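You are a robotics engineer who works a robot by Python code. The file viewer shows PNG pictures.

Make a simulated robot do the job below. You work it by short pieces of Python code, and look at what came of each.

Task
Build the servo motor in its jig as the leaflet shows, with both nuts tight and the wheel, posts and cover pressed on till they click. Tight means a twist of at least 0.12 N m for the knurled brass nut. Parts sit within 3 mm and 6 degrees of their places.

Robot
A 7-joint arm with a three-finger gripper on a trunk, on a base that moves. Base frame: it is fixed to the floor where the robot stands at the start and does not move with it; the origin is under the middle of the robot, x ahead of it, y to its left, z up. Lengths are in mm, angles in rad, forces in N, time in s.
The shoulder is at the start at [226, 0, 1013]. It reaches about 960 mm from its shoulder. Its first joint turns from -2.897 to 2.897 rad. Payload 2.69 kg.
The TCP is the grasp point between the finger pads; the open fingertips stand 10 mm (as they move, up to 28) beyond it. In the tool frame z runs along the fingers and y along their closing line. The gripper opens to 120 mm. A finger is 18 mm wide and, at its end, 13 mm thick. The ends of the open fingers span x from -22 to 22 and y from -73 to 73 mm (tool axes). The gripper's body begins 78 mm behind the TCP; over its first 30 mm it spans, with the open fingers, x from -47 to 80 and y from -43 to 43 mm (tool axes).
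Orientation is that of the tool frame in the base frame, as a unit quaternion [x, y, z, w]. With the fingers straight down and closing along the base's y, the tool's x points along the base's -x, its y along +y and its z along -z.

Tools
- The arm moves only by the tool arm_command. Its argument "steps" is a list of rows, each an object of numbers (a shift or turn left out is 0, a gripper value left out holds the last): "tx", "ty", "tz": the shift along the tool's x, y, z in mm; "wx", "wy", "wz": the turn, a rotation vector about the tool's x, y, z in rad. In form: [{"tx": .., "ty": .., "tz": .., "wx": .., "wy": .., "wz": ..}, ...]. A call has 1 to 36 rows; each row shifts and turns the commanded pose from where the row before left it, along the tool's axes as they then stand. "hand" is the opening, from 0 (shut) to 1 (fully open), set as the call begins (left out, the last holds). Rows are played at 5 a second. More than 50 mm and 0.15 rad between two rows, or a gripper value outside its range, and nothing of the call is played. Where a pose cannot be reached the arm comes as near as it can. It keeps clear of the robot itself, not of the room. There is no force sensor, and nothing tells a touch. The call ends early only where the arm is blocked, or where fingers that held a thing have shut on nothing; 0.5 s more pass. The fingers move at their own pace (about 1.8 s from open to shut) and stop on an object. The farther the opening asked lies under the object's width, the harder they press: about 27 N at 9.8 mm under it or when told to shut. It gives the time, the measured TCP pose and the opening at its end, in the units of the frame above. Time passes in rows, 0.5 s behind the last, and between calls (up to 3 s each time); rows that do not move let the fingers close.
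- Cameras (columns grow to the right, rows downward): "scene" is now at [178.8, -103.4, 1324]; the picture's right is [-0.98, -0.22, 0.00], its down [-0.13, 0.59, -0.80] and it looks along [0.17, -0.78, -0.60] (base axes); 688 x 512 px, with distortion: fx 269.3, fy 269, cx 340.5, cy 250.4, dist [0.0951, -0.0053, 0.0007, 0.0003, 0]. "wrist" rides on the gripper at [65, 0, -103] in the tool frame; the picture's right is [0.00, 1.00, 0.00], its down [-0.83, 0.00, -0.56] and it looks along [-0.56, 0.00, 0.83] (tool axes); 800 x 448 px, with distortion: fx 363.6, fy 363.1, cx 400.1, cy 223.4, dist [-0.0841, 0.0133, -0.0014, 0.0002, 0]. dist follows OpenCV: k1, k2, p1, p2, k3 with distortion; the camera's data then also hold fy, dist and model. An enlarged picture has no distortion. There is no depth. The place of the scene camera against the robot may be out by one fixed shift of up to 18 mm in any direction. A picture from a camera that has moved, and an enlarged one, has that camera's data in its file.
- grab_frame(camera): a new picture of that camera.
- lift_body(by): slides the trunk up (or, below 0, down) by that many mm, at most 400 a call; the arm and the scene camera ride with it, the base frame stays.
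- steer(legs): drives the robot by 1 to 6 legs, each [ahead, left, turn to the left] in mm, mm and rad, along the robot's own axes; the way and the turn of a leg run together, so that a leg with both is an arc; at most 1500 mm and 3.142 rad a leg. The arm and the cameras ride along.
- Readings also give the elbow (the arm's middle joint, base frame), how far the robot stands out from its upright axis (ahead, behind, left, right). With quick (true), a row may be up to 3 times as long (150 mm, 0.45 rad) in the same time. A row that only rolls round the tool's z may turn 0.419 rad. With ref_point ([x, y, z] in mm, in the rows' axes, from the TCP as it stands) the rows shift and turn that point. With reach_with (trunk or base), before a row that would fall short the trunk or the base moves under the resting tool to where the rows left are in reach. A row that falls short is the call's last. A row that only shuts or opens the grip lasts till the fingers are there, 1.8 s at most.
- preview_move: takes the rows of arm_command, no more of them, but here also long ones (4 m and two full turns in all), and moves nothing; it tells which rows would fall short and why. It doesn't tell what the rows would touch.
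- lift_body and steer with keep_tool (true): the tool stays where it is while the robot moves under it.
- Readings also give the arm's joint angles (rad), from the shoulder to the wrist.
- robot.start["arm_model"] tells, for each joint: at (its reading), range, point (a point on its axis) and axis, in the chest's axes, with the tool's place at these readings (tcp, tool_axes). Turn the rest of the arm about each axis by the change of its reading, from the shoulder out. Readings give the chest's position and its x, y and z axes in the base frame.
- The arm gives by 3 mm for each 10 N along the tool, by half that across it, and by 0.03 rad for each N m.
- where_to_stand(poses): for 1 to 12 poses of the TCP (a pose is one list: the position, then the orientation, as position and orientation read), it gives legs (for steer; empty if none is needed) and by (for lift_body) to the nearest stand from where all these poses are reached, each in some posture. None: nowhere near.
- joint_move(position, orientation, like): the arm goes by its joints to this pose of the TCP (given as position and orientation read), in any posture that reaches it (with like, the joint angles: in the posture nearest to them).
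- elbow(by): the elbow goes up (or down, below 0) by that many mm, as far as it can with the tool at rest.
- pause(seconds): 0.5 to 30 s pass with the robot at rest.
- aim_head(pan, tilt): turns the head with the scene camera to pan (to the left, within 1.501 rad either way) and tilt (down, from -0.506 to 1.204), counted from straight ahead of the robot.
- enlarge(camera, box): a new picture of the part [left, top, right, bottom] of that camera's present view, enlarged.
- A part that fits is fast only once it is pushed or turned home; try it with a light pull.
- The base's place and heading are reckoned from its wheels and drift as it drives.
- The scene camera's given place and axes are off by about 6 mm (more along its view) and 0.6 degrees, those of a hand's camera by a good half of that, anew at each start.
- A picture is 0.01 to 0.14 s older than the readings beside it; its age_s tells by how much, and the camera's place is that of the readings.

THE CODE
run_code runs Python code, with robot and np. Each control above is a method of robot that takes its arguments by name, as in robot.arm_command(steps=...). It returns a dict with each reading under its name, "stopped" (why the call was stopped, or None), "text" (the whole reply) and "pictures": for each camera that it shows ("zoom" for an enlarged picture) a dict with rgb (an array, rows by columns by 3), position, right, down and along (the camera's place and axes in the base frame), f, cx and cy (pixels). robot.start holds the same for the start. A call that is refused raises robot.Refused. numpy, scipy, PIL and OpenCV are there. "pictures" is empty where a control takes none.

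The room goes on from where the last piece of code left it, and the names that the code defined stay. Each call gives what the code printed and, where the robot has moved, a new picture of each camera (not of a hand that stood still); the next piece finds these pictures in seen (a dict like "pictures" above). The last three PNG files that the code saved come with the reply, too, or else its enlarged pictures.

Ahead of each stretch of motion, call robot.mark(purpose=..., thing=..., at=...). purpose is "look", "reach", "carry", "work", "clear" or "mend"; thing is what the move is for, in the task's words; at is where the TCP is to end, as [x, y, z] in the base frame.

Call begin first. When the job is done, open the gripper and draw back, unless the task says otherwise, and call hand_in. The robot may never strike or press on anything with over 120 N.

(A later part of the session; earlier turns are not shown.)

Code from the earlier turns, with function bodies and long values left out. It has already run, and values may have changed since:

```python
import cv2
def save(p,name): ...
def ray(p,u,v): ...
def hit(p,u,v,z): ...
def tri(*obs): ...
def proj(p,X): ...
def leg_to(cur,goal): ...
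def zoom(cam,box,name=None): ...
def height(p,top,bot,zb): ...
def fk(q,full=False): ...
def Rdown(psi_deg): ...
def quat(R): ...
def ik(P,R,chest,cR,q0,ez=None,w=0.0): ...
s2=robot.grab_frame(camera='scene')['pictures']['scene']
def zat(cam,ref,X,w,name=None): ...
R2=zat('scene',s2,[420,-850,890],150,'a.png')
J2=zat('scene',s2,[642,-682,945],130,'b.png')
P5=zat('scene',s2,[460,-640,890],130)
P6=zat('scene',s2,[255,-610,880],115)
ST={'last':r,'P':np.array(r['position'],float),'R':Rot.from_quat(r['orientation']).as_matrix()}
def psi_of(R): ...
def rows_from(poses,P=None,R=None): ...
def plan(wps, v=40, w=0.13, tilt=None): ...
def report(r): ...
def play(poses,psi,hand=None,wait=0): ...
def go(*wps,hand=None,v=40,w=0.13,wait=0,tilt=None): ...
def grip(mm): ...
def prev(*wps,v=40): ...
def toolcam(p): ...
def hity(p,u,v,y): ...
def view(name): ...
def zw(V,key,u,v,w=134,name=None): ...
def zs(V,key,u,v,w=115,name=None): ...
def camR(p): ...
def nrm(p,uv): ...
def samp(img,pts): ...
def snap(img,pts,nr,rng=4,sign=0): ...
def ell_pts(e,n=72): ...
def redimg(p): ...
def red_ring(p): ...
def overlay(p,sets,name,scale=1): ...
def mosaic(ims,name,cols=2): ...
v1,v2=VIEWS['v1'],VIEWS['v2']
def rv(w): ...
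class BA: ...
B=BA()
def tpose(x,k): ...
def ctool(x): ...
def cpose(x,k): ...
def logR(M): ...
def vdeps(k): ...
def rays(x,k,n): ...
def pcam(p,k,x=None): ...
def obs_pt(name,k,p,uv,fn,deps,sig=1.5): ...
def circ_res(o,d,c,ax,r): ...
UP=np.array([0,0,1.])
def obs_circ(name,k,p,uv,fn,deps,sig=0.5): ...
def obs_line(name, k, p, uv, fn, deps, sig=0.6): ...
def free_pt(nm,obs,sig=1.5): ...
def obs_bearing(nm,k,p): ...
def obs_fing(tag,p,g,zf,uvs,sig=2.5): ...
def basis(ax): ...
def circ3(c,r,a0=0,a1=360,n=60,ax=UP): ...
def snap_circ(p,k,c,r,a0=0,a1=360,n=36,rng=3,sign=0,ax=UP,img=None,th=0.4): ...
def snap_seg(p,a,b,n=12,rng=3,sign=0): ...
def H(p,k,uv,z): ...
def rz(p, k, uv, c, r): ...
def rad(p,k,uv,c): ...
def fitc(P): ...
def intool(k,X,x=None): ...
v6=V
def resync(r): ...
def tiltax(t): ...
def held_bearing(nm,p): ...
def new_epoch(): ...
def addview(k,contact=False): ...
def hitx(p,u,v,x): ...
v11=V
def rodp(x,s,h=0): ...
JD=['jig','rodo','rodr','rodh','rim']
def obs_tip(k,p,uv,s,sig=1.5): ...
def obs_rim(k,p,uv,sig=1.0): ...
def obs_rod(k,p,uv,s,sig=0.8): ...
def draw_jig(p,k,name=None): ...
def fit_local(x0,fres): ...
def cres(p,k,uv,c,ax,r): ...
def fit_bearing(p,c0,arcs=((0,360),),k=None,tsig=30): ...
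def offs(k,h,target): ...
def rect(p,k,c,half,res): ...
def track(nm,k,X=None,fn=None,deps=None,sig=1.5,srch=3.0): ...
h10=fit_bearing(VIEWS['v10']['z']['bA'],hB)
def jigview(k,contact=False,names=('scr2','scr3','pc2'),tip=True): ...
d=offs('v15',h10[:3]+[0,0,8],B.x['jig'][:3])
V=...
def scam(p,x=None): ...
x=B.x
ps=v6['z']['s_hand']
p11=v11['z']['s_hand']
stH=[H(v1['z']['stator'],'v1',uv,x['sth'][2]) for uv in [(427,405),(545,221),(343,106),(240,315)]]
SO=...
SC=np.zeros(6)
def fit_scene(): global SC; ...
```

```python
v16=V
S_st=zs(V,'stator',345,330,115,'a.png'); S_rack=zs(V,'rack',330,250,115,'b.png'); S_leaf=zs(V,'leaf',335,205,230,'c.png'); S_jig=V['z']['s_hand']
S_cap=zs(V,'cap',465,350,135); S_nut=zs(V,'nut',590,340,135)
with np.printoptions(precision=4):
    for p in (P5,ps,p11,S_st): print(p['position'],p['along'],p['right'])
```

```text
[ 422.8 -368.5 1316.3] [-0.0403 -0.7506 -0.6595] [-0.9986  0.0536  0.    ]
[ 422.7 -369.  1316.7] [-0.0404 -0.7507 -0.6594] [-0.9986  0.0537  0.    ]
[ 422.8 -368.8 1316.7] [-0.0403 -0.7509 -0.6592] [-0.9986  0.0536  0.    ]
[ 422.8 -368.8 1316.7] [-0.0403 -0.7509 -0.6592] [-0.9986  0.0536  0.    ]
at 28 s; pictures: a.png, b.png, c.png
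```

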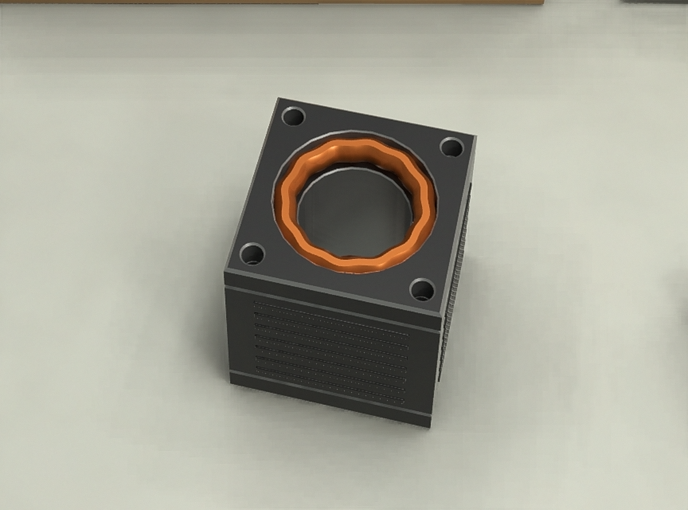

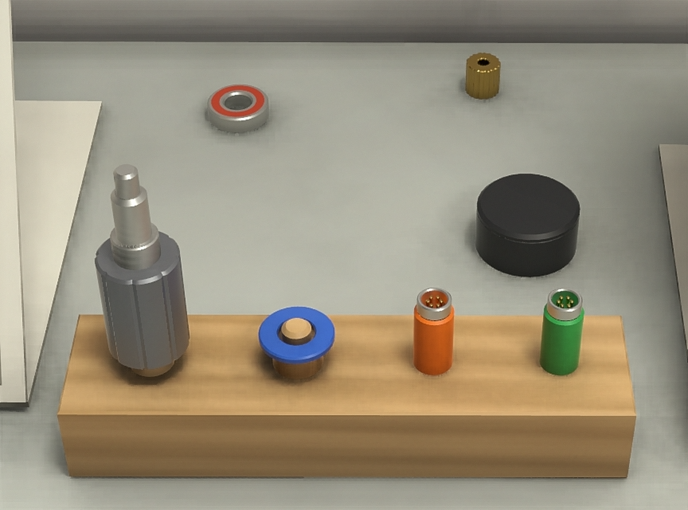

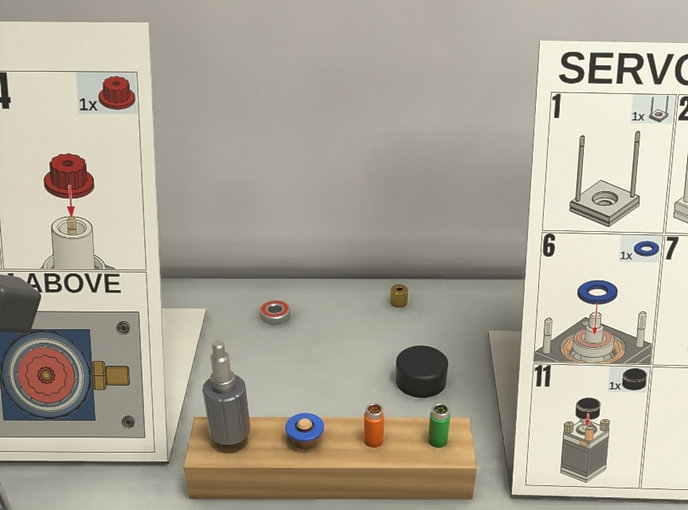

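```python
x=B.x
SO=[(S_jig,(100,164),rodp(x,1,x['rodh'][0])),(p11,(352,33),rodp(x,-1,x['rodh'][0])),(S_jig,(574.5,293.5),x['scr1']),(S_jig,(511.5,490),x['scr2']),(P5,(176.5,279.5),x['bA'])]+[(S_st,uv,X) for uv,X in zip([(252,254),(422,289.5),(452,147.5),(293,116.5)],stH)]
fit_scene(); print([proj(scam(p),X)-uv for p,uv,X in SO])
ZT=x['bA'][2]-8; print('table',ZT)
q=scam(S_rack)
wash=tri((q,297,333.5),(pcam(v1['z']['washer'],'v1'),409,241)); print('washer',wash)
orng=tri((q,434.5,299),(pcam(v1['z']['orange'],'v1'),336,252)); print('orange',orng)
print('rack',height(q,(59,414),(68,475),ZT),height(q,(635,416),(626,477),ZT))
zr=height(q,(59,414),(68,475),ZT)[1][2]
print([hit(q,*uv,zr) for uv in [(59,414),(635,416),(622,317),(79,316)]])
dirr=hit(q,59,414,zr)-hit(q,635,416,zr); dirr/=np.linalg.norm(dirr); nr_=np.cross(UP,dirr)
def onrack(uv,off=0):
    o,d=ray(q,*uv); return o+d*(((wash[0]-o)@nr_+off)/(d@nr_))
print('rotor tip',onrack((125.5,172)),'shaft top',onrack((129,193)),'collar',onrack((134,238)),'body top',onrack((137,257)),'body bottom',onrack((150,371),15.5),'body w',onrack((96,262)),onrack((179,255)),'green',onrack((565.5,299.5)))
print('bB',hit(q,238,102,ZT+8),'nut',height(q,(483,69),(482,98),ZT),hit(q,466,90,ZT),hit(q,499,90,ZT),'cover',height(q,(528,239),(526,273),ZT),hit(q,476,241,ZT),hit(q,577,241,ZT))
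ql=scam(S_leaf); print('air',hit(ql,167,462,ZT),hit(ql,206,309,ZT+2),'servo',hit(ql,512,499,ZT),hit(ql,488,331,ZT+2))
for b,f_,t in [((167,462),(206,309),(149,23)),((512,499),(488,331),(540,41))]:
    A=hit(ql,*b,ZT); Bb=hit(ql,*f_,ZT+2); n=np.cross(UP,Bb-A); o,d=ray(ql,*t); print('top',o+d*((A-o)@n)/(d@n), [o+d*(y-o[1])/d[1] for y in (-850,-900,-950)])
```

```text
[ -9.92  -3.35 -13.17   4.9    7.02  12.2 ] [2.71 1.4  1.6  3.76 4.61 3.49] 0.6465179109442365
[array([-1.5 , -0.74]), array([1.  , 0.92]), array([-0.7 , -0.12]), array([ 0.81, -0.08]), array([0.88, 0.41]), array([ 1.05, -0.29]), array([-0.43, -0.12]), array([-0.98,  0.05]), array([-0.02,  0.2 ])]
table 861.7764251213615
washer (array([ 431.52, -776.41,  910.78]), [0.05011401543416496, 0.05011401543412036])
orange (array([ 383.39, -773.92,  927.95]), [0.16687909305736137, 0.16687909305736612])
rack (array([ 515.67, -756.41,  861.78]), array([ 514.61, -756.69,  893.63])) (array([ 314.28, -748.37,  861.78]), array([ 314.33, -748.38,  894.06]))
[array([ 514.61, -756.69,  893.63]), array([ 314.22, -748.78,  893.63]), array([ 311.61, -798.69,  893.63]), array([ 513.17, -806.05,  893.63])]
rotor tip [ 483.88 -778.47  982.88] shaft top [ 483.69 -778.46  974.17] collar [ 484.1  -778.48  954.83] body top [ 483.98 -778.48  946.37] body bottom [ 482.23 -762.89  907.48] body w [ 498.04 -779.03  944.04] [ 469.77 -777.91  947.35] green [ 338.27 -772.72  927.58]
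bB [ 461.95 -971.99  869.78] nut (array([ 348.35, -982.64,  861.78]), array([ 348.52, -982.66,  878.27])) [ 355.43 -989.31  861.78] [ 339.79 -988.82  861.78] cover (array([ 339.67, -859.38,  861.78]), array([ 339.92, -859.41,  880.32])) [ 358.82 -880.2   861.78] [ 316.13 -878.79  861.78]
air [ 535.86 -792.18  861.78] [ 525.78 -982.15  863.78] servo [ 285.4  -747.37  861.78] [ 271.73 -940.89  863.78]
top [ 528.02 -939.95 1127.71] [array([ 509.78, -850.  , 1155.56]), array([ 519.92, -900.  , 1140.08]), array([ 530.06, -950.  , 1124.6 ])]
top [ 274.58 -900.56 1127.55] [array([ 287.82, -850.  , 1144.38]), array([ 274.73, -900.  , 1127.73]), array([ 261.65, -950.  , 1111.08])]
at 28 s; pictures: none, as the robot has not moved
```

```python
robot.mark(purpose="reach", thing="rotor", at=[484,-778.5,950])
TILT=np.array([-0.004,0.006,0])
r=go([624,-673,990,223],[560,-722,1030,223],[484,-778,1008,223],hand=48/120,v=35,wait=1)
V=view('r1'); r1=V; addview('r1'); B.solve(['p_r1'])
zw(V,'rotor',400,150,260,'a.png'); zs(V,'hand',297,240,115,'b.png')
```

```text
t 30.2 cmd [ 484. -778. 1008.] 223.0 | meas-cmd [-1.7  0.5 -0.9] mrad [ 5.13 -3.4   1.23] | grip 48.5 stopped None
   q [-1.192, 1.991, 1.283, 1.803, 1.084, 1.726, 0.054] elbow [705.7, -499.8, 1167.6] chest [429.6, -237.3, 1011.9]
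    ["joints allow a turn about the tool's z of: [2.967, -0.698]"]
at 30 s; pictures: scene, wrist, a.png, b.png
```

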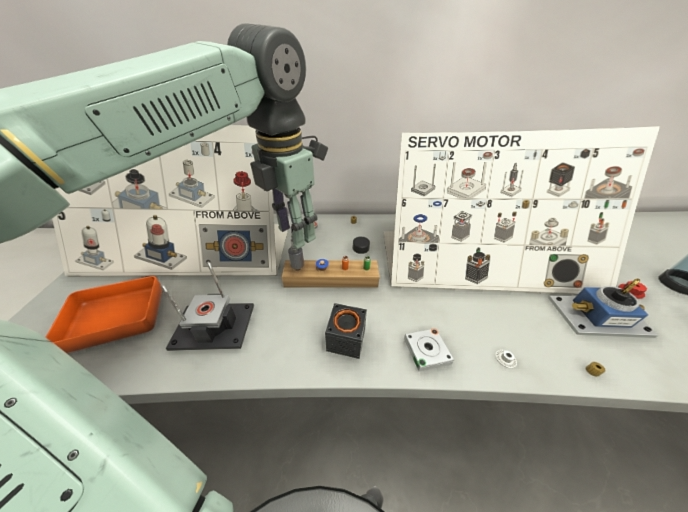

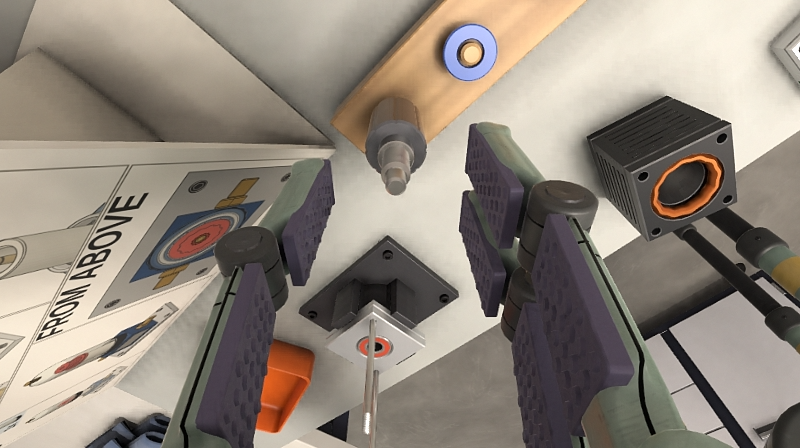

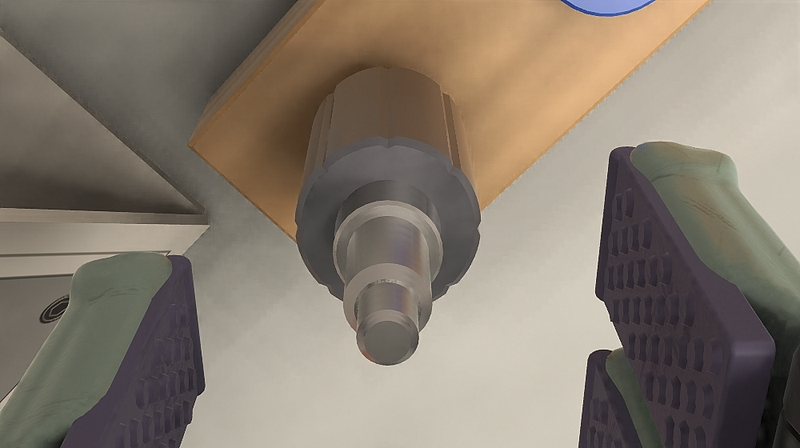

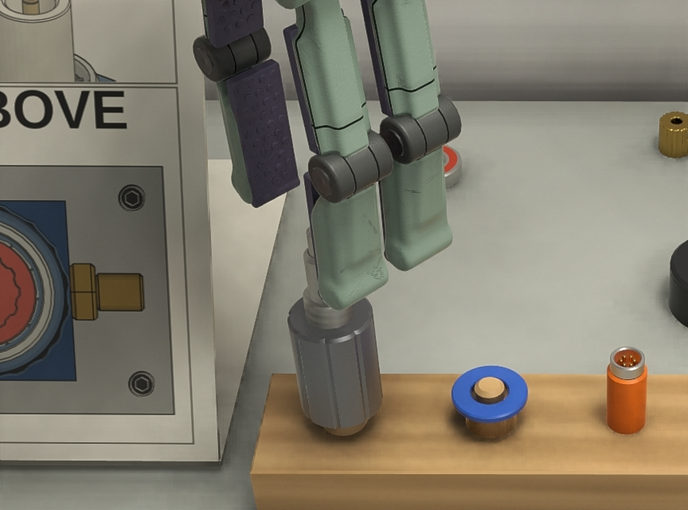

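```python
TILT=np.array([-0.003,0.003,0])
zw(V,'washer',470,52,134); zw(V,'stator',668,170,280); zw(V,'jig',378,300,260); zw(V,'rotor2',396,150,190)
B.solve(['p_r1'])
q=pcam(r1['z']['stator'],'r1')
mosaic([draw_jig(r1['z']['jig'],'r1'),overlay(r1['z']['stator'],[proj(q,stH)],None),r1['z']['washer'],r1['z']['rotor2']],'a.png')
print(tri((pcam(r1['z']['rotor'],'r1'),387,342.5),(scam(S_rack),125.5,172)))
```

```text
(array([ 484.35, -777.83,  983.65]), [0.6315015972169609, 0.6315015972168921])
at 30 s; pictures: a.png
```

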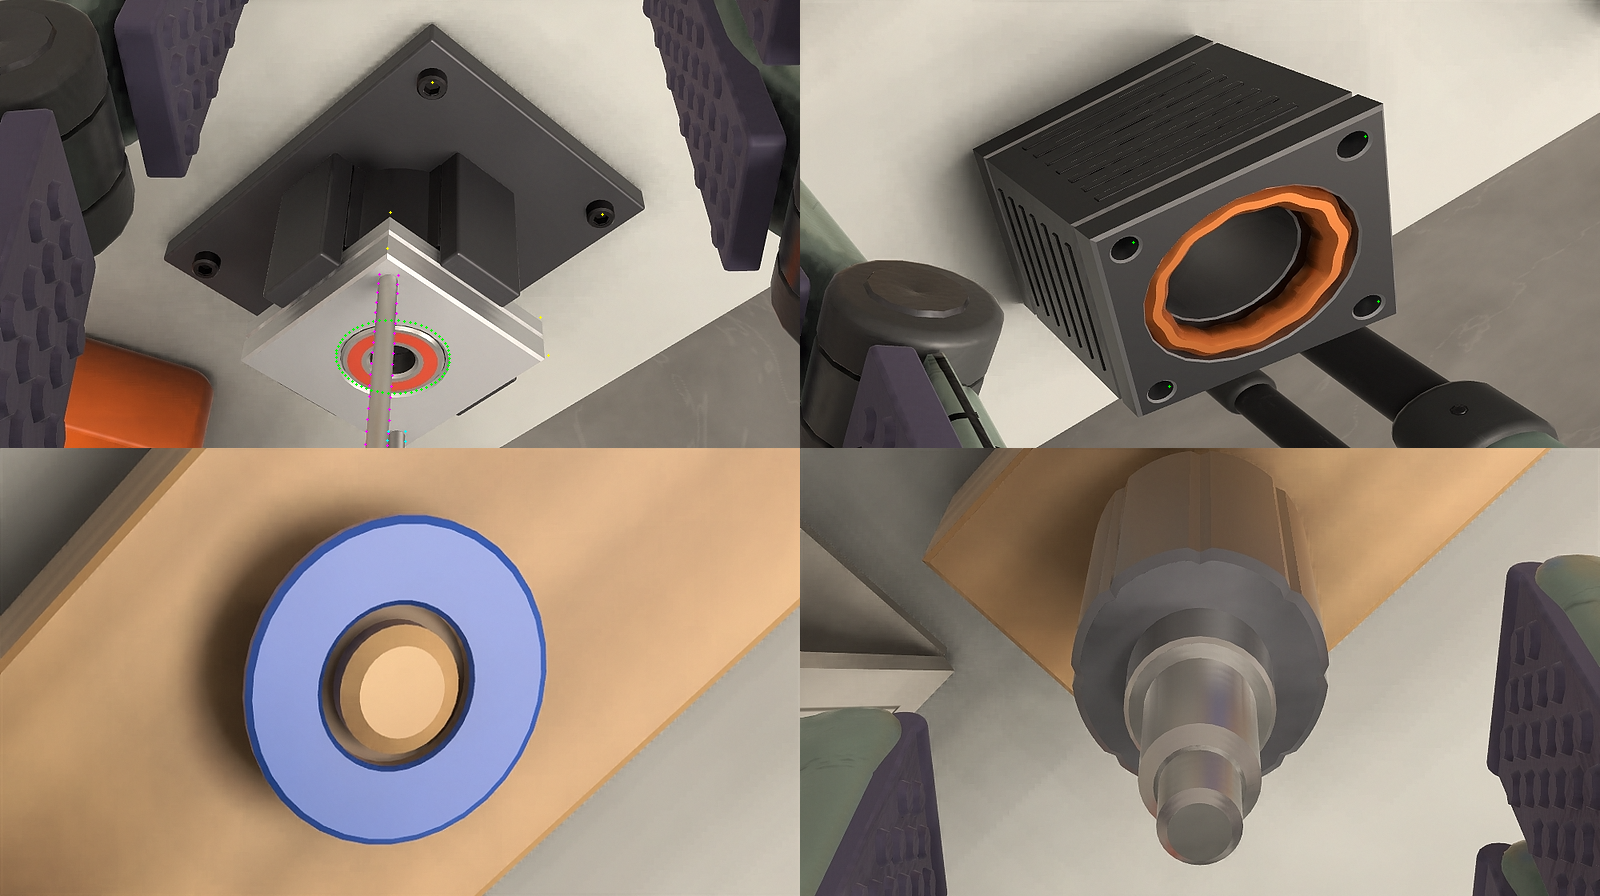

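```python
p=r1['z']['jig']
for nm,uv in dict(scr1=(431.5,87),scr2=(599.5,217),scr3=(204,268),pc1=(389,215.5),pc2=(387,252),pc4=(545,358)).items(): free_pt(nm,[('r1',p,uv)],1.3)
B.par('st',[389.1,-629.6,921.9,-15.5])
def sthole(x,i):
    a=np.radians(45+90*i+x['st'][3]); return x['st'][:3]+x['rodo'][0]*np.array([np.cos(a),np.sin(a),0])
for n in ('sth@v1','sth@v2'): B.obs.pop(n,None)
B.x.pop('sth',None)
B.par('sthr',[3.5])
def obs_sth(k,p,uvs,sig=1.0):
    for i,uv in enumerate(uvs):
        if uv is not None: obs_pt(f'sth{i}@{k}',k,p,uv,lambda x,i=i:sthole(x,i),['st','rodo'],sig)
obs_sth('v1',v1['z']['stator'],[(427,405),(545,221),(343,106),(240,315)])
obs_sth('v2',v2['z']['stator'],[(299.5,283)],2)
obs_sth('r1',r1['z']['stator'],[(361,391.5),(567,305.5),(553,146),(325,247)])
free_pt('peg',[('v1',v1['z']['washer'],(391,251)),('r1',r1['z']['washer'],(402,244))],1.5)
free_pt('wash',[('v1',v1['z']['washer'],(408.5,241)),('r1',r1['z']['washer'],(396.5,238))],1.5)
B.solve(); B.show('cam','fs','st','peg','wash','p_r1',*JD); B.res('r1')
p=r1['z']['rotor2']; q=pcam(p,'r1')
c,e=tri((q,398.5,383),(scam(S_rack),125.5,172)); print(c,e)
print('tip r',rad(p,'r1',(356,375),c),rad(p,'r1',(443,375),c),'shaft',rad(p,'r1',(338.5,330),c),rad(p,'r1',(461,330),c),'collar',rad(p,'r1',(324,258),c),rad(p,'r1',(476,258),c),'body',rad(p,'r1',(272,215),c),rad(p,'r1',(528,215),c))
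print('z: tip chamfer',rz(p,'r1',(400,340),c,4),'tip base',rz(p,'r1',(400,300),c,4),'shaft top',rz(p,'r1',(400,275),c,6),'shaft base',rz(p,'r1',(401,209),c,6),'collar top',rz(p,'r1',(401,188),c,8.3),'collar base',rz(p,'r1',(401,160),c,8.3),'body top',rz(p,'r1',(402,100),c,15),'body bottom',rz(p,'r1',(402,2),c,15))
ROT0=c.copy()
```

```text
cam [ 0.32 -0.83  7.87  6.09  2.9   2.14] +- [0.19 0.31 0.21 0.98 1.13 1.37]
fs [0.2] +- [1.65]
st [ 389.62 -629.64  922.06  -15.46] +- [0.41 0.4  0.41 0.16]
peg [ 432.04 -776.24  914.39] +- [0.45 0.4  0.49]
wash [ 432.   -776.17  911.12] +- [0.45 0.4  0.5 ]
p_r1 [-2.07 -1.01 -0.64  5.03 -0.82  0.69] +- [0.33 0.34 0.34 1.19 1.09 1.01]
jig [ 628.4  -668.85  915.79   -2.22] +- [0.4  0.35 0.4  0.11]
rodo [32.21] +- [0.07]
rodr [2.42] +- [0.02]
rodh [86.05] +- [0.21]
rim [15.21] +- [0.05]
{'scr1@v1': 0.69, 'scr1@v2': 0.29, 'scr1@v3': 0.36, 'scr1@v6': 0.53, 'pose_r1': 0.96, 'scr1@r1': 0.49, 'scr2@r1': 0.46, 'scr3@r1': 0.36, 'pc1@r1': 0.22, 'pc2@r1': 0.46, 'pc4@r1': 0.16, 'sth0@r1': 0.45, 'sth1@r1': 0.72, 'sth2@r1': 1.02, 'sth3@r1': 1.13, 'peg@r1': 0.35, 'wash@r1': 0.04}
[ 483.94 -778.19  983.16] [0.12102846892895872, 0.12102846892915156]
tip r -3.92 3.93 shaft -5.82 5.84 collar -7.92 7.94 body -13.95 13.97
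z: tip chamfer [982.83, 966.47] tip base [974.42, 956.93] shaft top [973.27, 945.87] shaft base [956.71, 925.82] collar top [956.89, 912.42] collar base [948.63, 901.66] body top [949.63, 853.51] body bottom [910.23, 789.51]
at 30 s; pictures: none, as the robot has not moved
```

```python
d=offs('r1',[-0.35,0.4,0],[ROT0[0],ROT0[1],947.5]); print(d)
r=go([*(ST['P']+d*[1,1,0.45]),223],[*(ST['P']+d),223],v=25)
r=grip(18)
V=view('r2'); r2=V; addview('r2'); B.solve(['p_r2']); zw(V,'rotor',400,240,420,'a.png'); zw(V,'tip',400,310,200); zw(V,'washer',505,85,170); zs(V,'hand',297,250,115,'b.png')
```

```text
[  2.03   0.29 -59.86]
t 31.4 cmd [ 486.03 -777.71  948.14] 223.0 | meas-cmd [-1.03  0.01 -1.64] mrad [ 0.07  4.44 -1.37] | grip 48.4 stopped None
   q [-1.213, 1.918, 1.365, 1.901, 1.171, 1.637, 0.031] elbow [718.5, -503.2, 1139.7] chest [429.6, -237.3, 1011.9]
    ["joints allow a turn about the tool's z of: [2.967, -1.047]"]
t 32.4 cmd [ 486.03 -777.71  948.14] 223.0 | meas-cmd [-0.73  0.01 -1.54] mrad [ 2.27 -1.14 -1.36] | grip 28.2 stopped None
   q [-1.213, 1.92, 1.365, 1.901, 1.173, 1.637, 0.03] elbow [718.3, -501.3, 1145.3] chest [429.6, -237.3, 1011.9]
    ["joints allow a turn about the tool's z of: [2.967, -1.047]"]
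at 32 s; pictures: scene, wrist, a.png, b.png
```

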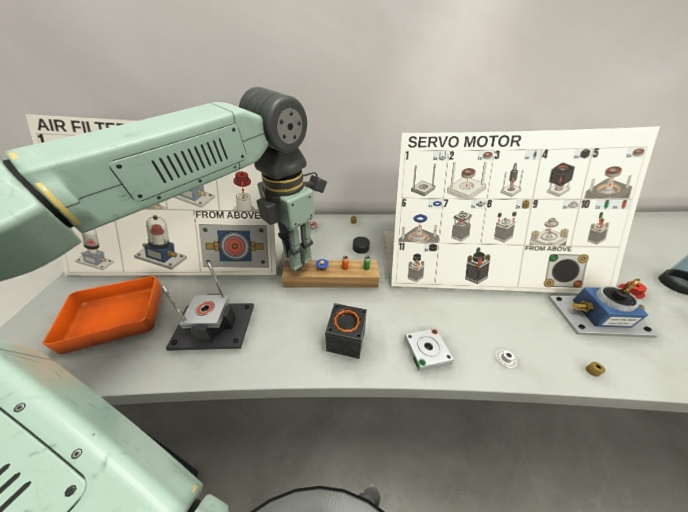

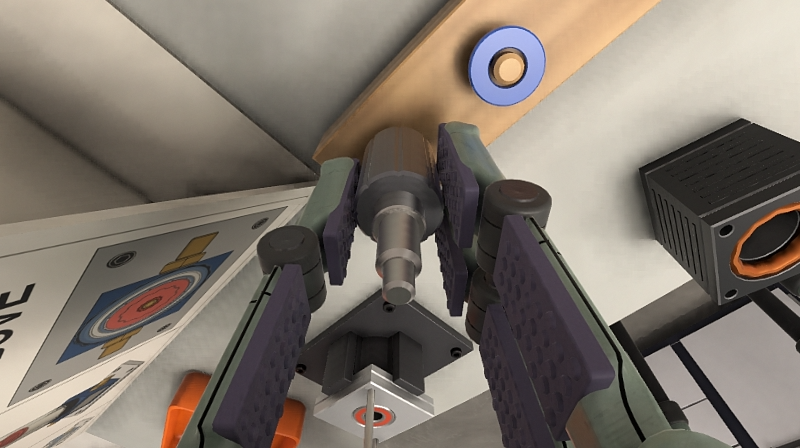

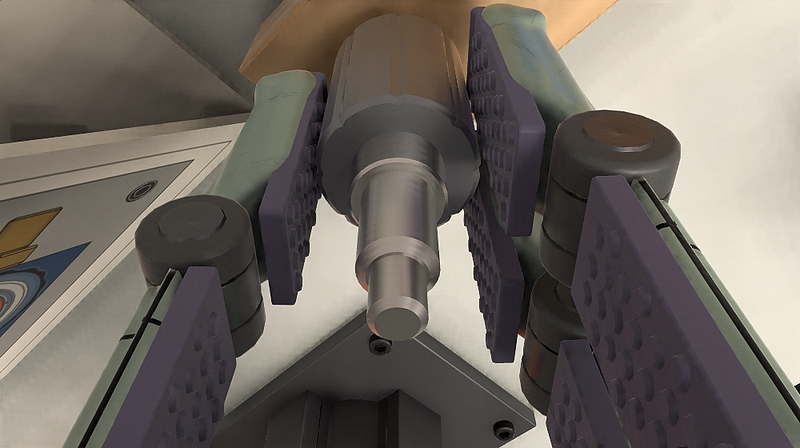

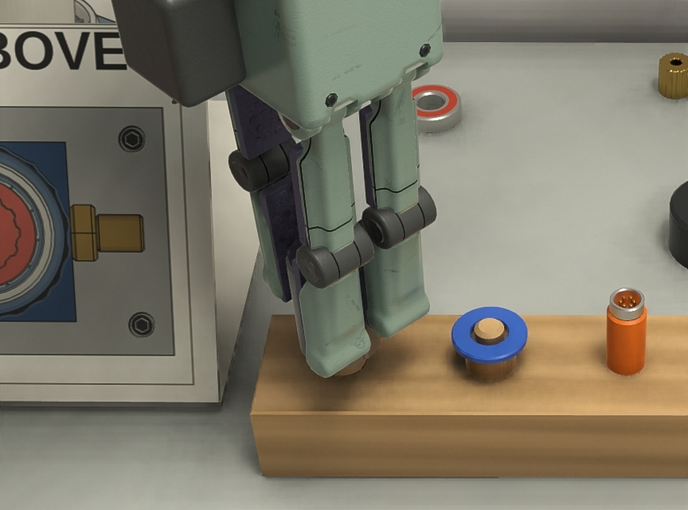

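```python
J=B.x['jig'][:3].copy()
robot.mark(purpose="carry", thing="rotor", at=[float(J[0]),float(J[1]),967])
P=ST['P']
r=go([P[0],P[1],P[2]+25,223],[P[0],P[1],P[2]+55,223],[502,-748,1036,223],[560,-668,1040,223],[600,-657,1040,223],[J[0]+0.1,J[1]+0.5,1032,223],v=24,wait=1)
V=view('r3'); r3=V; addview('r3'); B.solve(['p_r3']); zw(V,'rotor',400,200,440,'a.png'); zw(V,'tip',400,310,200); zw(V,'low',400,110,200,'b.png'); zs(V,'hand',195,280,115,'c.png')
```

```text
t 35.4 cmd [ 628.5  -668.35 1032.  ] 223.0 | meas-cmd [-0.1  -0.45 -2.8 ] mrad [ 1.53  0.72 -0.63] | grip 28.2 stopped None
   q [-1.667, 1.906, 1.094, 1.943, 1.063, 1.855, 0.335] elbow [763.1, -354.3, 1143.9] chest [429.6, -237.4, 1012.1]
    ["joints allow a turn about the tool's z of: [2.618, -0.175]"]
at 35 s; pictures: scene, wrist, a.png, b.png, c.png
```

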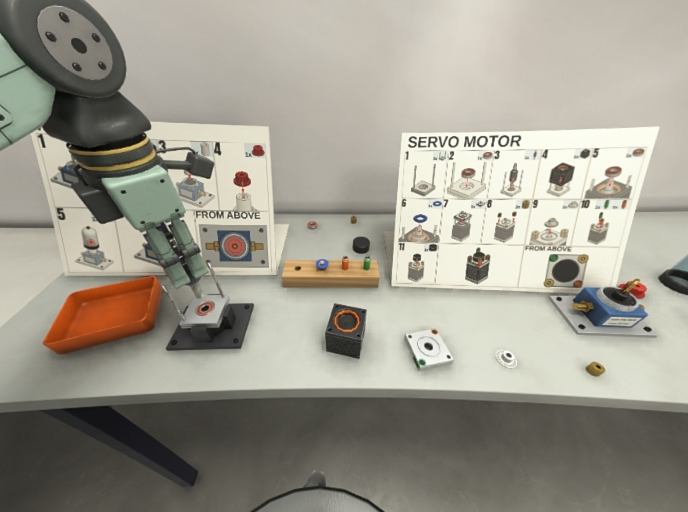

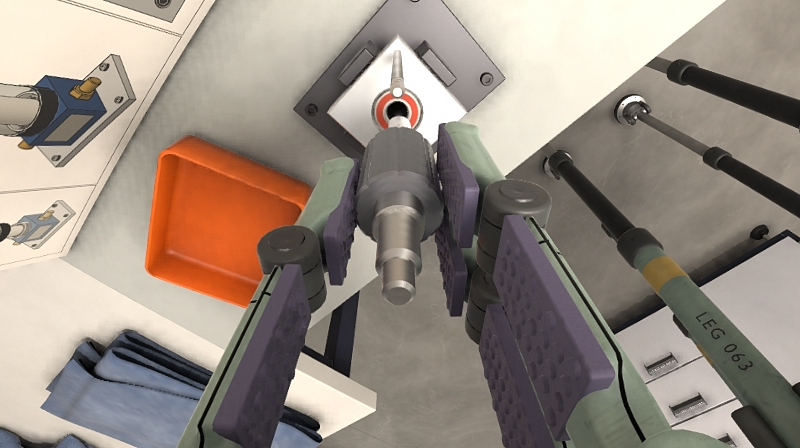

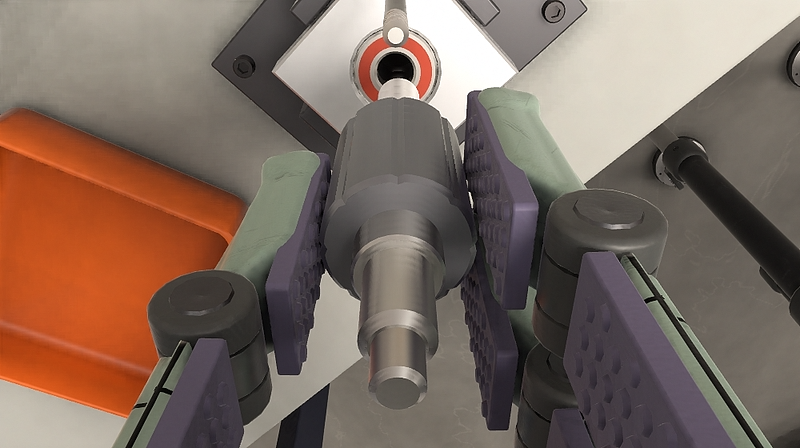

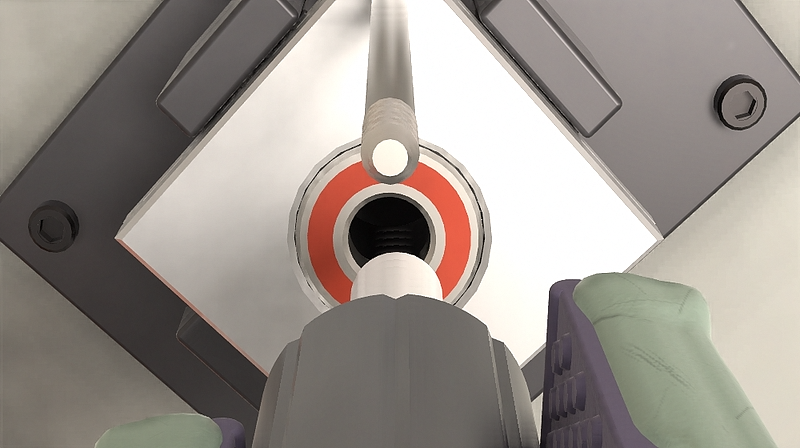

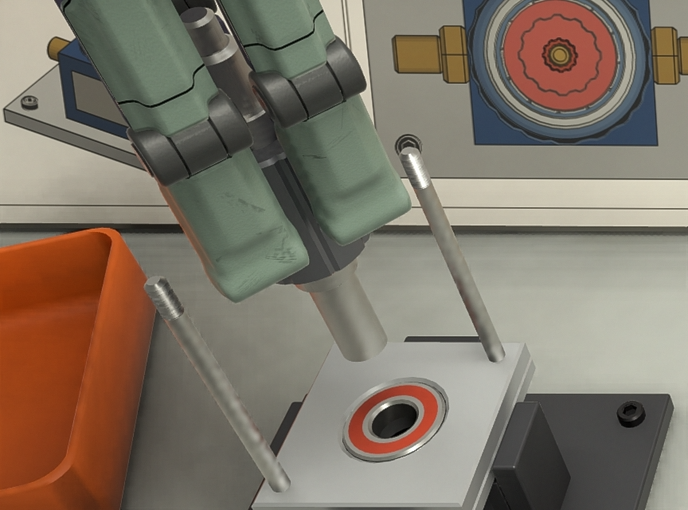

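```python
p=r3['z']['low']
B.par('bJ',B.x['jig'][:3])
def obs_bJ(k,p,arcs):
    for i,sg in enumerate((-1,1)):
        q=np.concatenate([snap_circ(p,k,B.x['bJ'],B.x['bring'][i],a,b,14,8,sg,img=redimg(p)) for a,b in arcs]); obs_circ(f'bJ{i}@{k}',k,p,q,lambda x,i=i:(x['bJ'],UP,x['bring'][i]),['bJ','bring'],0.5)
obs_tip('r3',p,(389.5,157.5),-1); free_pt('scr2',[('r3',p,(741,106))],1.5); free_pt('scr3',[('r3',p,(50,229.5))],1.5); free_pt('pc4',[('r3',p,(664,238))],1.5)
B.solve(['p_r3']); obs_bJ('r3',p,((90,185),(260,355))); B.solve(); B.show('bJ','jig','p_r3'); B.res('@r3')
# rotor in the tool frame
pt=r3['z']['tip']; save(pt,'a.png')
q=pcam(p,None)
for xx in (-1,-0.35,0.3): print(xx,'y from sides',rad(p,None,(352,290),[xx,0]),rad(p,None,(441.5,290),[xx,0]),'tip z',rz(p,None,(397,253),[xx,0.3],5.83),'body bottom',rz(p,None,(385,294),[xx,0.3],14))
P,R=tpose(B.x,'r3'); qs=scam(r3['z']['s_hand'])
S=[proj(qs,circ3(P+R@[-0.35,0.3,z],5.83)) for z in (80,)]+[proj(qs,circ3(B.x['bJ'],12.2)),proj(qs,[rodp(B.x,s,B.x['rodh'][0]) for s in (-1,1)]),proj(qs,circ3(P+R@[-0.35,0.3,-36.3],2.9,n=20))]
overlay(r3['z']['s_hand'],S,'b.png',2)
```

```text
bJ [ 628.35 -669.    916.18] +- [0.41 0.37 0.7 ]
jig [ 628.48 -668.81  915.64   -2.23] +- [0.39 0.34 0.39 0.11]
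p_r3 [-0.68 -0.65 -2.04  2.51  1.5  -0.29] +- [0.28 0.26 0.42 1.07 1.08 1.23]
{'tip-1@r3': 0.48, 'scr2@r3': 0.13, 'scr3@r3': 1.09, 'pc4@r3': 0.32, 'bJ0@r3': 0.16, 'bJ1@r3': 0.51}
-1 y from sides 5.56 -6.54 tip z [89.05, 127.24] body bottom [48.29, 131.48]
-0.35 y from sides 5.5 -6.47 tip z [86.92, 125.11] body bottom [46.35, 129.55]
0.3 y from sides 5.44 -6.41 tip z [84.78, 122.98] body bottom [44.4, 127.61]
at 35 s; pictures: a.png, b.png
```

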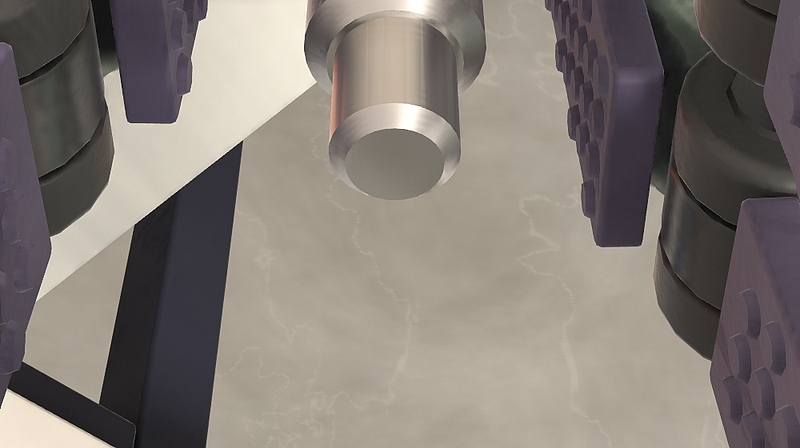

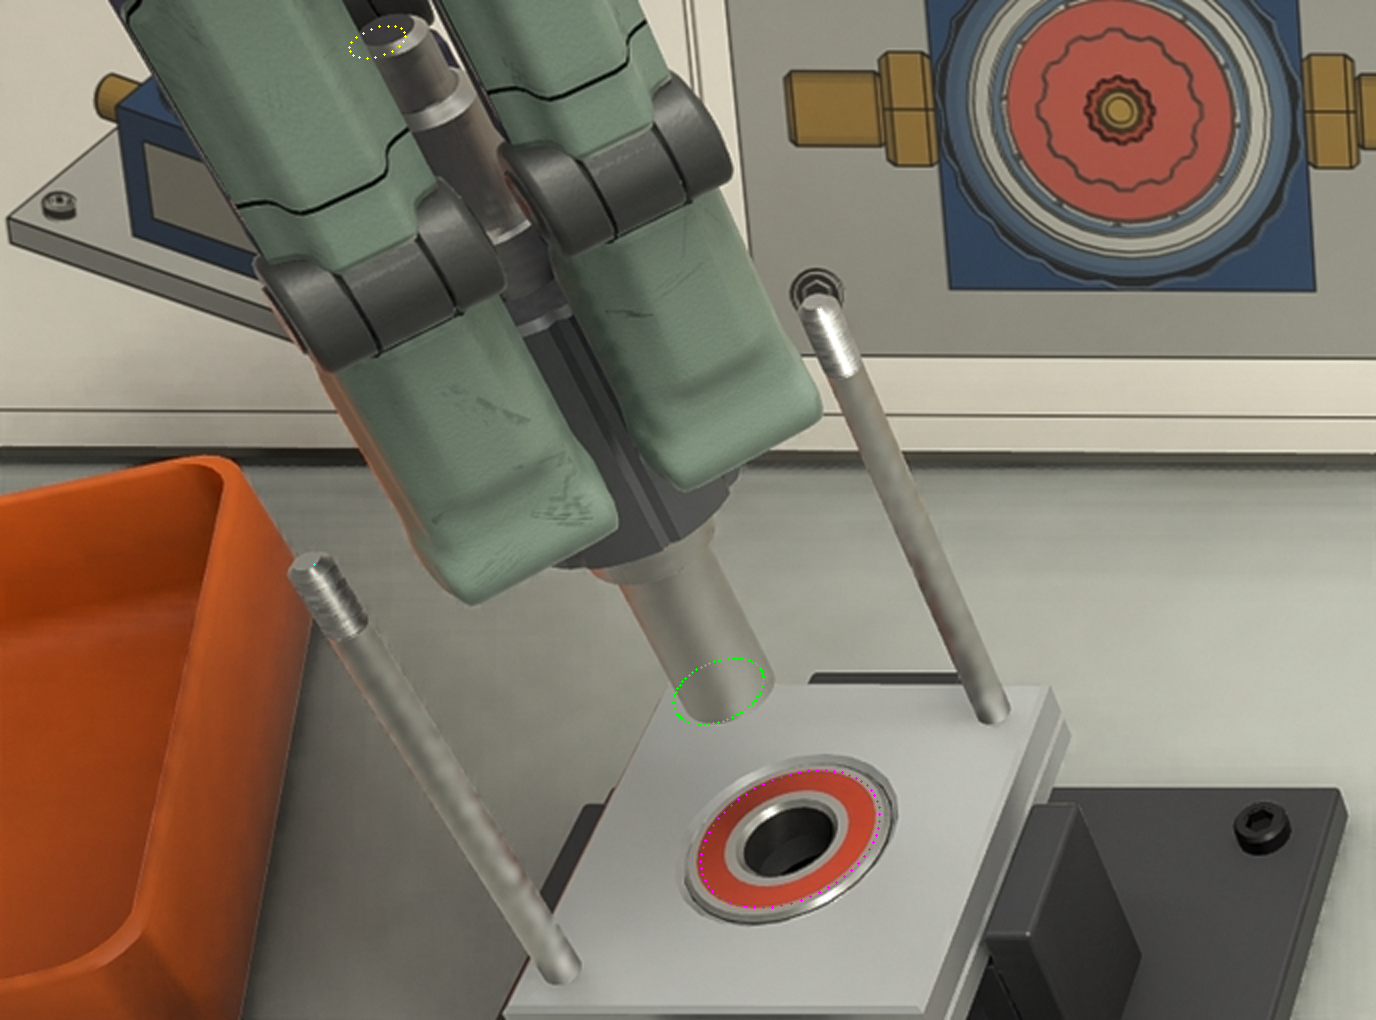

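```python
def sres(p,uv,c,ax,r,shift=(0,0)):
    q=scam(p); n=nrm(p,np.array(uv,float)+shift); d=n@camR(q).T; return circ_res(q['position'],d,np.array(c),ax,r)*p['f']
ps3=r3['z']['s_hand']
top,e=tri((pcam(pt,'r3'),395,164),(qs,196.3,17.2)); print('top',top,e,intool('r3',top))
print('top r',rad(pt,'r3',(329.5,145),top),rad(pt,'r3',(461,145),top))
Wp=np.array([(352.5,285),(358,273),(368,261),(382,254.5),(397,252.5),(412,254.5),(425,262),(436,273),(441,285)],float)
cen=np.array([397,295.]); nr=Wp-cen; nr/=np.linalg.norm(nr,axis=1)[:,None]; Wp,_=snap(p['rgb'].astype(float),Wp,nr,3)
Sp=np.array([(339.5,352),(344,358),(353,361),(363,360.5),(374,357),(383,349),(386.5,341)],float)
cen=np.array([362,344.]); nr=Sp-cen; nr/=np.linalg.norm(nr,axis=1)[:,None]; Sp,_=snap(ps3['rgb'].astype(float),Sp,nr,2)
lo,sd,rms=fit_local([*(P+R@[0.5,0.3,81]),5.85],lambda x:np.r_[cres(p,'r3',Wp,x[:3],UP,x[3]),sres(ps3,Sp,x[:3],UP,x[3],(-0.8,0)),(x[3]-5.85)/0.05])
print(lo,sd,rms,intool('r3',lo[:3])); print('bore',B.x['bJ'],rad(p,'r3',(348,234),B.x['bJ']),rad(p,'r3',(431.5,234),B.x['bJ']))
hlo=intool('r3',lo[:3]); htop=intool('r3',top)
```

```text
top [ 626.79 -669.91 1066.02] [0.11299856971181531, 0.11299856971181654] [  1.5    0.14 -36.05]
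top r -3.85 4.0
[ 626.12 -669.77  948.99    5.91] [0.1  0.09 0.3  0.08] 1.454419972928713 [ 1.48  0.38 80.98]
bore [ 628.35 -669.    916.18] -6.12 6.41
at 35 s; pictures: none, as the robot has not moved
```

```python
d=offs('r3',hlo,B.x['bJ']); print(d)
r=go([*(ST['P']+d+[-0.3,0,5]),223],v=15,wait=1)
V=jigview('r4',tip=False); p=zw(V,'low',400,125,200,'a.png'); zs(V,'hand',200,295,115,'b.png')
print(offs('r4',hlo,B.x['bJ']))
```

```text
[  2.23   0.77 -32.81]
t 36.2 cmd [ 630.43 -667.57 1004.19] 223.0 | meas-cmd [-0.23 -1.43 -1.59] mrad [-1.06  1.85 -0.63] | grip 28.2 stopped None
   q [-1.682, 1.866, 1.134, 1.991, 1.107, 1.82, 0.332] elbow [763.4, -351.6, 1129.6] chest [429.6, -237.5, 1012.0]
    ["joints allow a turn about the tool's z of: [2.618, -0.524]"]
track scr2 [-0.95 -0.05] 0.95
track scr3 [-0.55 -0.15] 0.89
track pc2 [-0.75 -0.2 ] 0.94
track scr2 [-0.15  0.  ] 0.95
track scr3 [0.1 0. ] 0.89
track pc2 [-0.05  0.  ] 0.94
p_r4 [ 0.54 -1.07 -1.92  0.43  0.18 -1.26] +- [0.27 0.26 0.37 1.19 1.18 1.11]
[-1.09  0.55 -5.09]
at 36 s; pictures: scene, wrist, a.png, b.png
```

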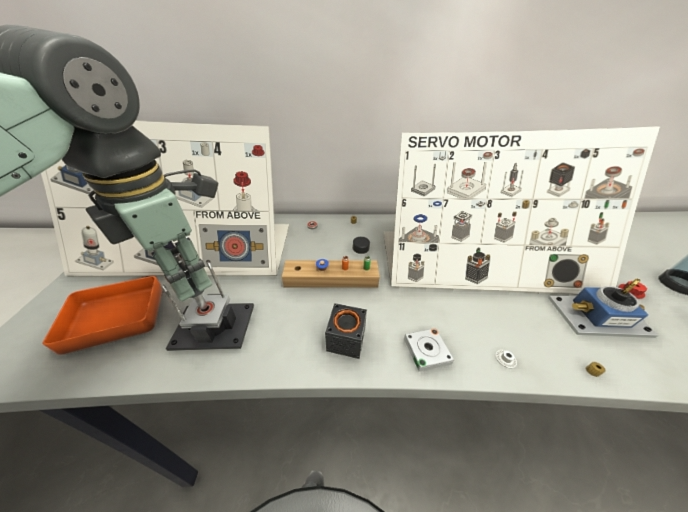

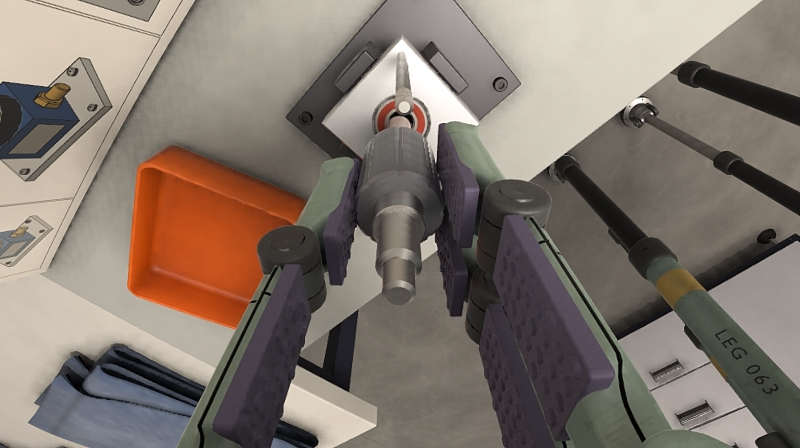

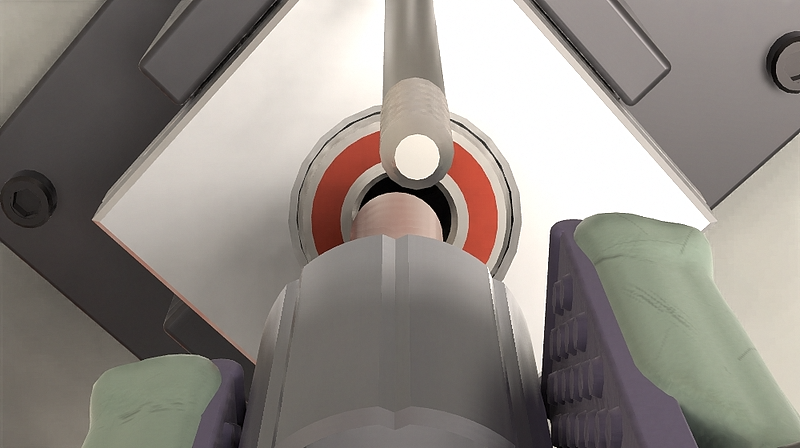

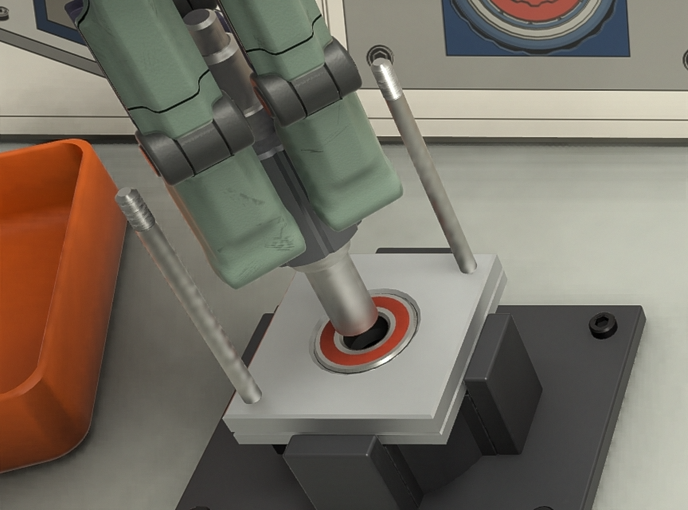

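```python
r=go([629.65,-667.2,1001.5,223],[629.65,-667.2,992,223],v=4)
V=jigview('r5',tip=False); print(offs('r5',hlo,B.x['bJ']))
pt5=zw(V,'tip',400,310,200)
def shift(pa,pb,box,s=25):
    x0,y0,x1,y1=box; A=pa['rgb'][y0:y1,x0:x1]; Y0=max(0,y0-s); X0=max(0,x0-s); Bm=pb['rgb'][Y0:y1+s,X0:x1+s]
    M=cv2.matchTemplate(Bm,A,cv2.TM_CCOEFF_NORMED); _,mx,_,loc=cv2.minMaxLoc(M); return np.array([loc[0]+X0-x0,loc[1]+Y0-y0]),round(mx,2)
sh=shift(pt,pt5,(325,95,465,205)); print(sh)
if B.x['p_r5'][2]<-0.5 and np.abs(sh[0]).max()<8:
    r=go([629.65,-667.2,970.5,223],v=7,wait=1)
    V=jigview('r6',tip=False); print(offs('r6',hlo,B.x['bJ'])); print(shift(pt,zw(V,'tip',400,310,200),(325,95,465,205)))
p=zw(V,'low',400,145,240,'a.png'); zs(V,'hand',200,295,115,'b.png')
```

```text
t 37.3 cmd [ 629.65 -667.2   992.  ] 223.0 | meas-cmd [ 0.45 -0.9  -1.1 ] mrad [-2.19 -0.75 -1.35] | grip 28.2 stopped None
   q [-1.686, 1.852, 1.15, 2.016, 1.124, 1.805, 0.325] elbow [768.0, -348.4, 1127.2] chest [429.6, -237.4, 1012.0]
    ["joints allow a turn about the tool's z of: [2.618, -0.524]"]
track scr2 [-0.4   0.15] 0.96
track scr3 [0.05 0.05] 0.91
track pc2 [-0.3   0.05] 0.95
track scr2 [-0.1  0. ] 0.96
track scr3 [0.15 0.  ] 0.91
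track pc2 [-0.05  0.  ] 0.95
p_r5 [ 0.54 -0.55 -1.64  0.04 -0.53 -1.14] +- [0.25 0.25 0.35 1.19 1.18 1.09]
[-0.35 -0.33  6.85]
(array([0, 1]), 0.88)
t 38.5 cmd [ 629.65 -667.2   970.5 ] 223.0 | meas-cmd [ 0.85 -0.4  -0.7 ] mrad [-0.33 -0.01  1.23] | grip 28.2 stopped None
   q [-1.693, 1.824, 1.185, 2.051, 1.159, 1.775, 0.316] elbow [772.6, -342.6, 1115.1] chest [429.6, -237.4, 1012.0]
    ["joints allow a turn about the tool's z of: [2.793, -0.698]"]
track scr2 [-0.45 -0.05] 0.98
track scr3 [0. 0.] 0.94
track pc2 [-0.3 -0.2] 0.96
track scr2 [-0.05  0.  ] 0.98
track scr3 [0.1 0.1] 0.94
track pc2 [-0.05 -0.05] 0.96
p_r6 [ 0.52 -0.34 -1.44  0.3  -0.45 -0.19] +- [0.24 0.23 0.32 1.18 1.17 1.06]
[-0.31 -0.56 28.19]
(array([0, 1]), 0.76)
at 38 s; pictures: scene, wrist, a.png, b.png
```

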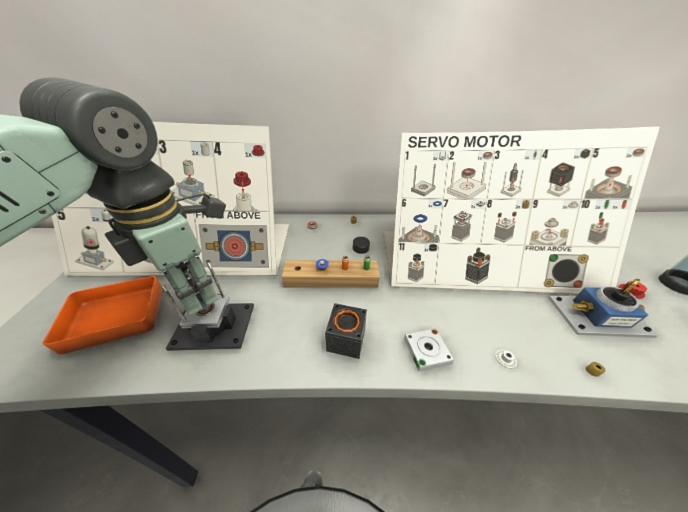

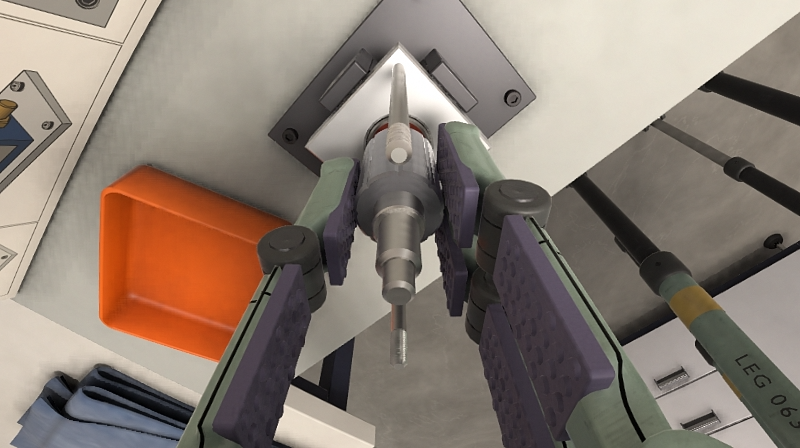

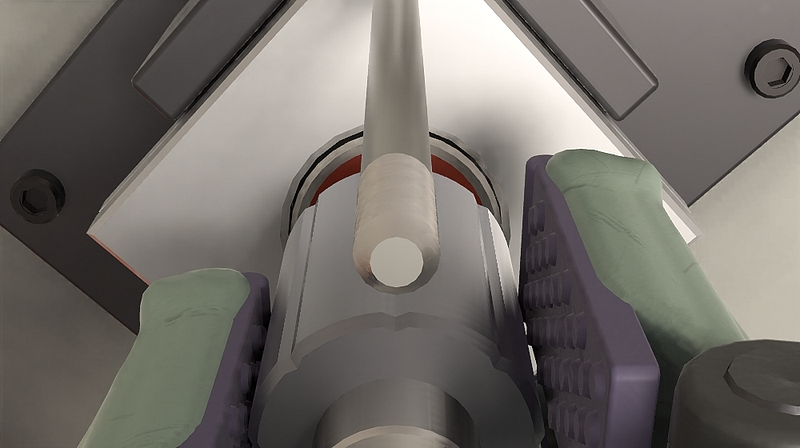

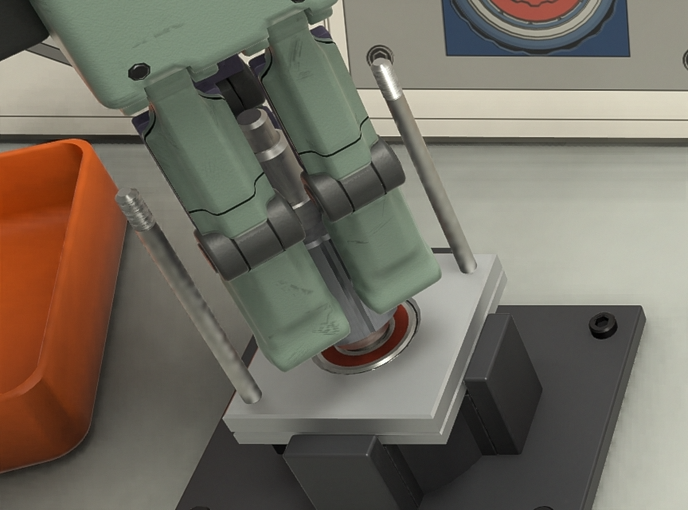

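```python
r=go([629.55,-667.45,966.5,223],v=4,wait=1)
V=jigview('r7',contact=True,tip=False); print(offs('r7',hlo,B.x['bJ'])); print(shift(pt,zw(V,'tip',400,310,200),(325,95,465,205)))
robot.mark(purpose="clear", thing="rotor", at=[629,-667,1040])
r=grip(46)
V=jigview('r8',tip=False); print(shift(pt,zw(V,'tip',400,310,200,'c.png'),(325,95,465,205),60))
p=zw(V,'low',400,145,240,'a.png'); zs(V,'hand',200,295,115,'b.png')
```

```text
t 39.1 cmd [ 629.55 -667.45  966.5 ] 223.0 | meas-cmd [-0.05  1.05  1.1 ] mrad [-2.19 -0.74  1.24] | grip 28.2 stopped None
   q [-1.693, 1.82, 1.189, 2.056, 1.164, 1.772, 0.312] elbow [770.4, -345.7, 1113.8] chest [430.5, -236.4, 1013.5]
    ["joints allow a turn about the tool's z of: [2.793, -0.873]"]
track scr2 [0.65 0.85] 0.99
track scr3 [1.15 0.75] 0.94
track pc2 [0.9 0.7] 0.97
track scr2 [-0.1  0. ] 0.99
track scr3 [0.05 0.  ] 0.94
track pc2 [0.05 0.  ] 0.97
p_r7 [-0.26  0.01  0.44 -1.67 -0.43 -0.69] +- [0.23 0.23 0.33 1.26 1.24 1.09]
[ 0.62 -0.42 30.32]
(array([0, 1]), 0.76)
t 39.9 cmd [ 629.55 -667.45  966.5 ] 223.0 | meas-cmd [0.25 0.25 0.1 ] mrad [ 0.4  -1.87 -0.62] | grip 46.4 stopped None
   q [-1.693, 1.82, 1.19, 2.058, 1.164, 1.77, 0.312] elbow [770.4, -345.7, 1113.8] chest [430.6, -236.5, 1013.4]
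    ["joints allow a turn about the tool's z of: [2.793, -0.873]"]
track scr2 [ 0.15 -0.05] 0.99
track scr3 [ 0.3  -0.05] 0.94
track pc2 [ 0.35 -0.15] 0.97
track scr2 [-0.1   0.05] 0.99
track scr3 [0.   0.05] 0.94
track pc2 [0.05 0.  ] 0.97
p_r8 [-0.26 -0.09 -0.71  0.2  -0.95 -1.14] +- [0.22 0.22 0.31 1.17 1.15 1.04]
(array([ 2, 12]), 0.77)
at 40 s; pictures: scene, wrist, c.png, a.png, b.png
```

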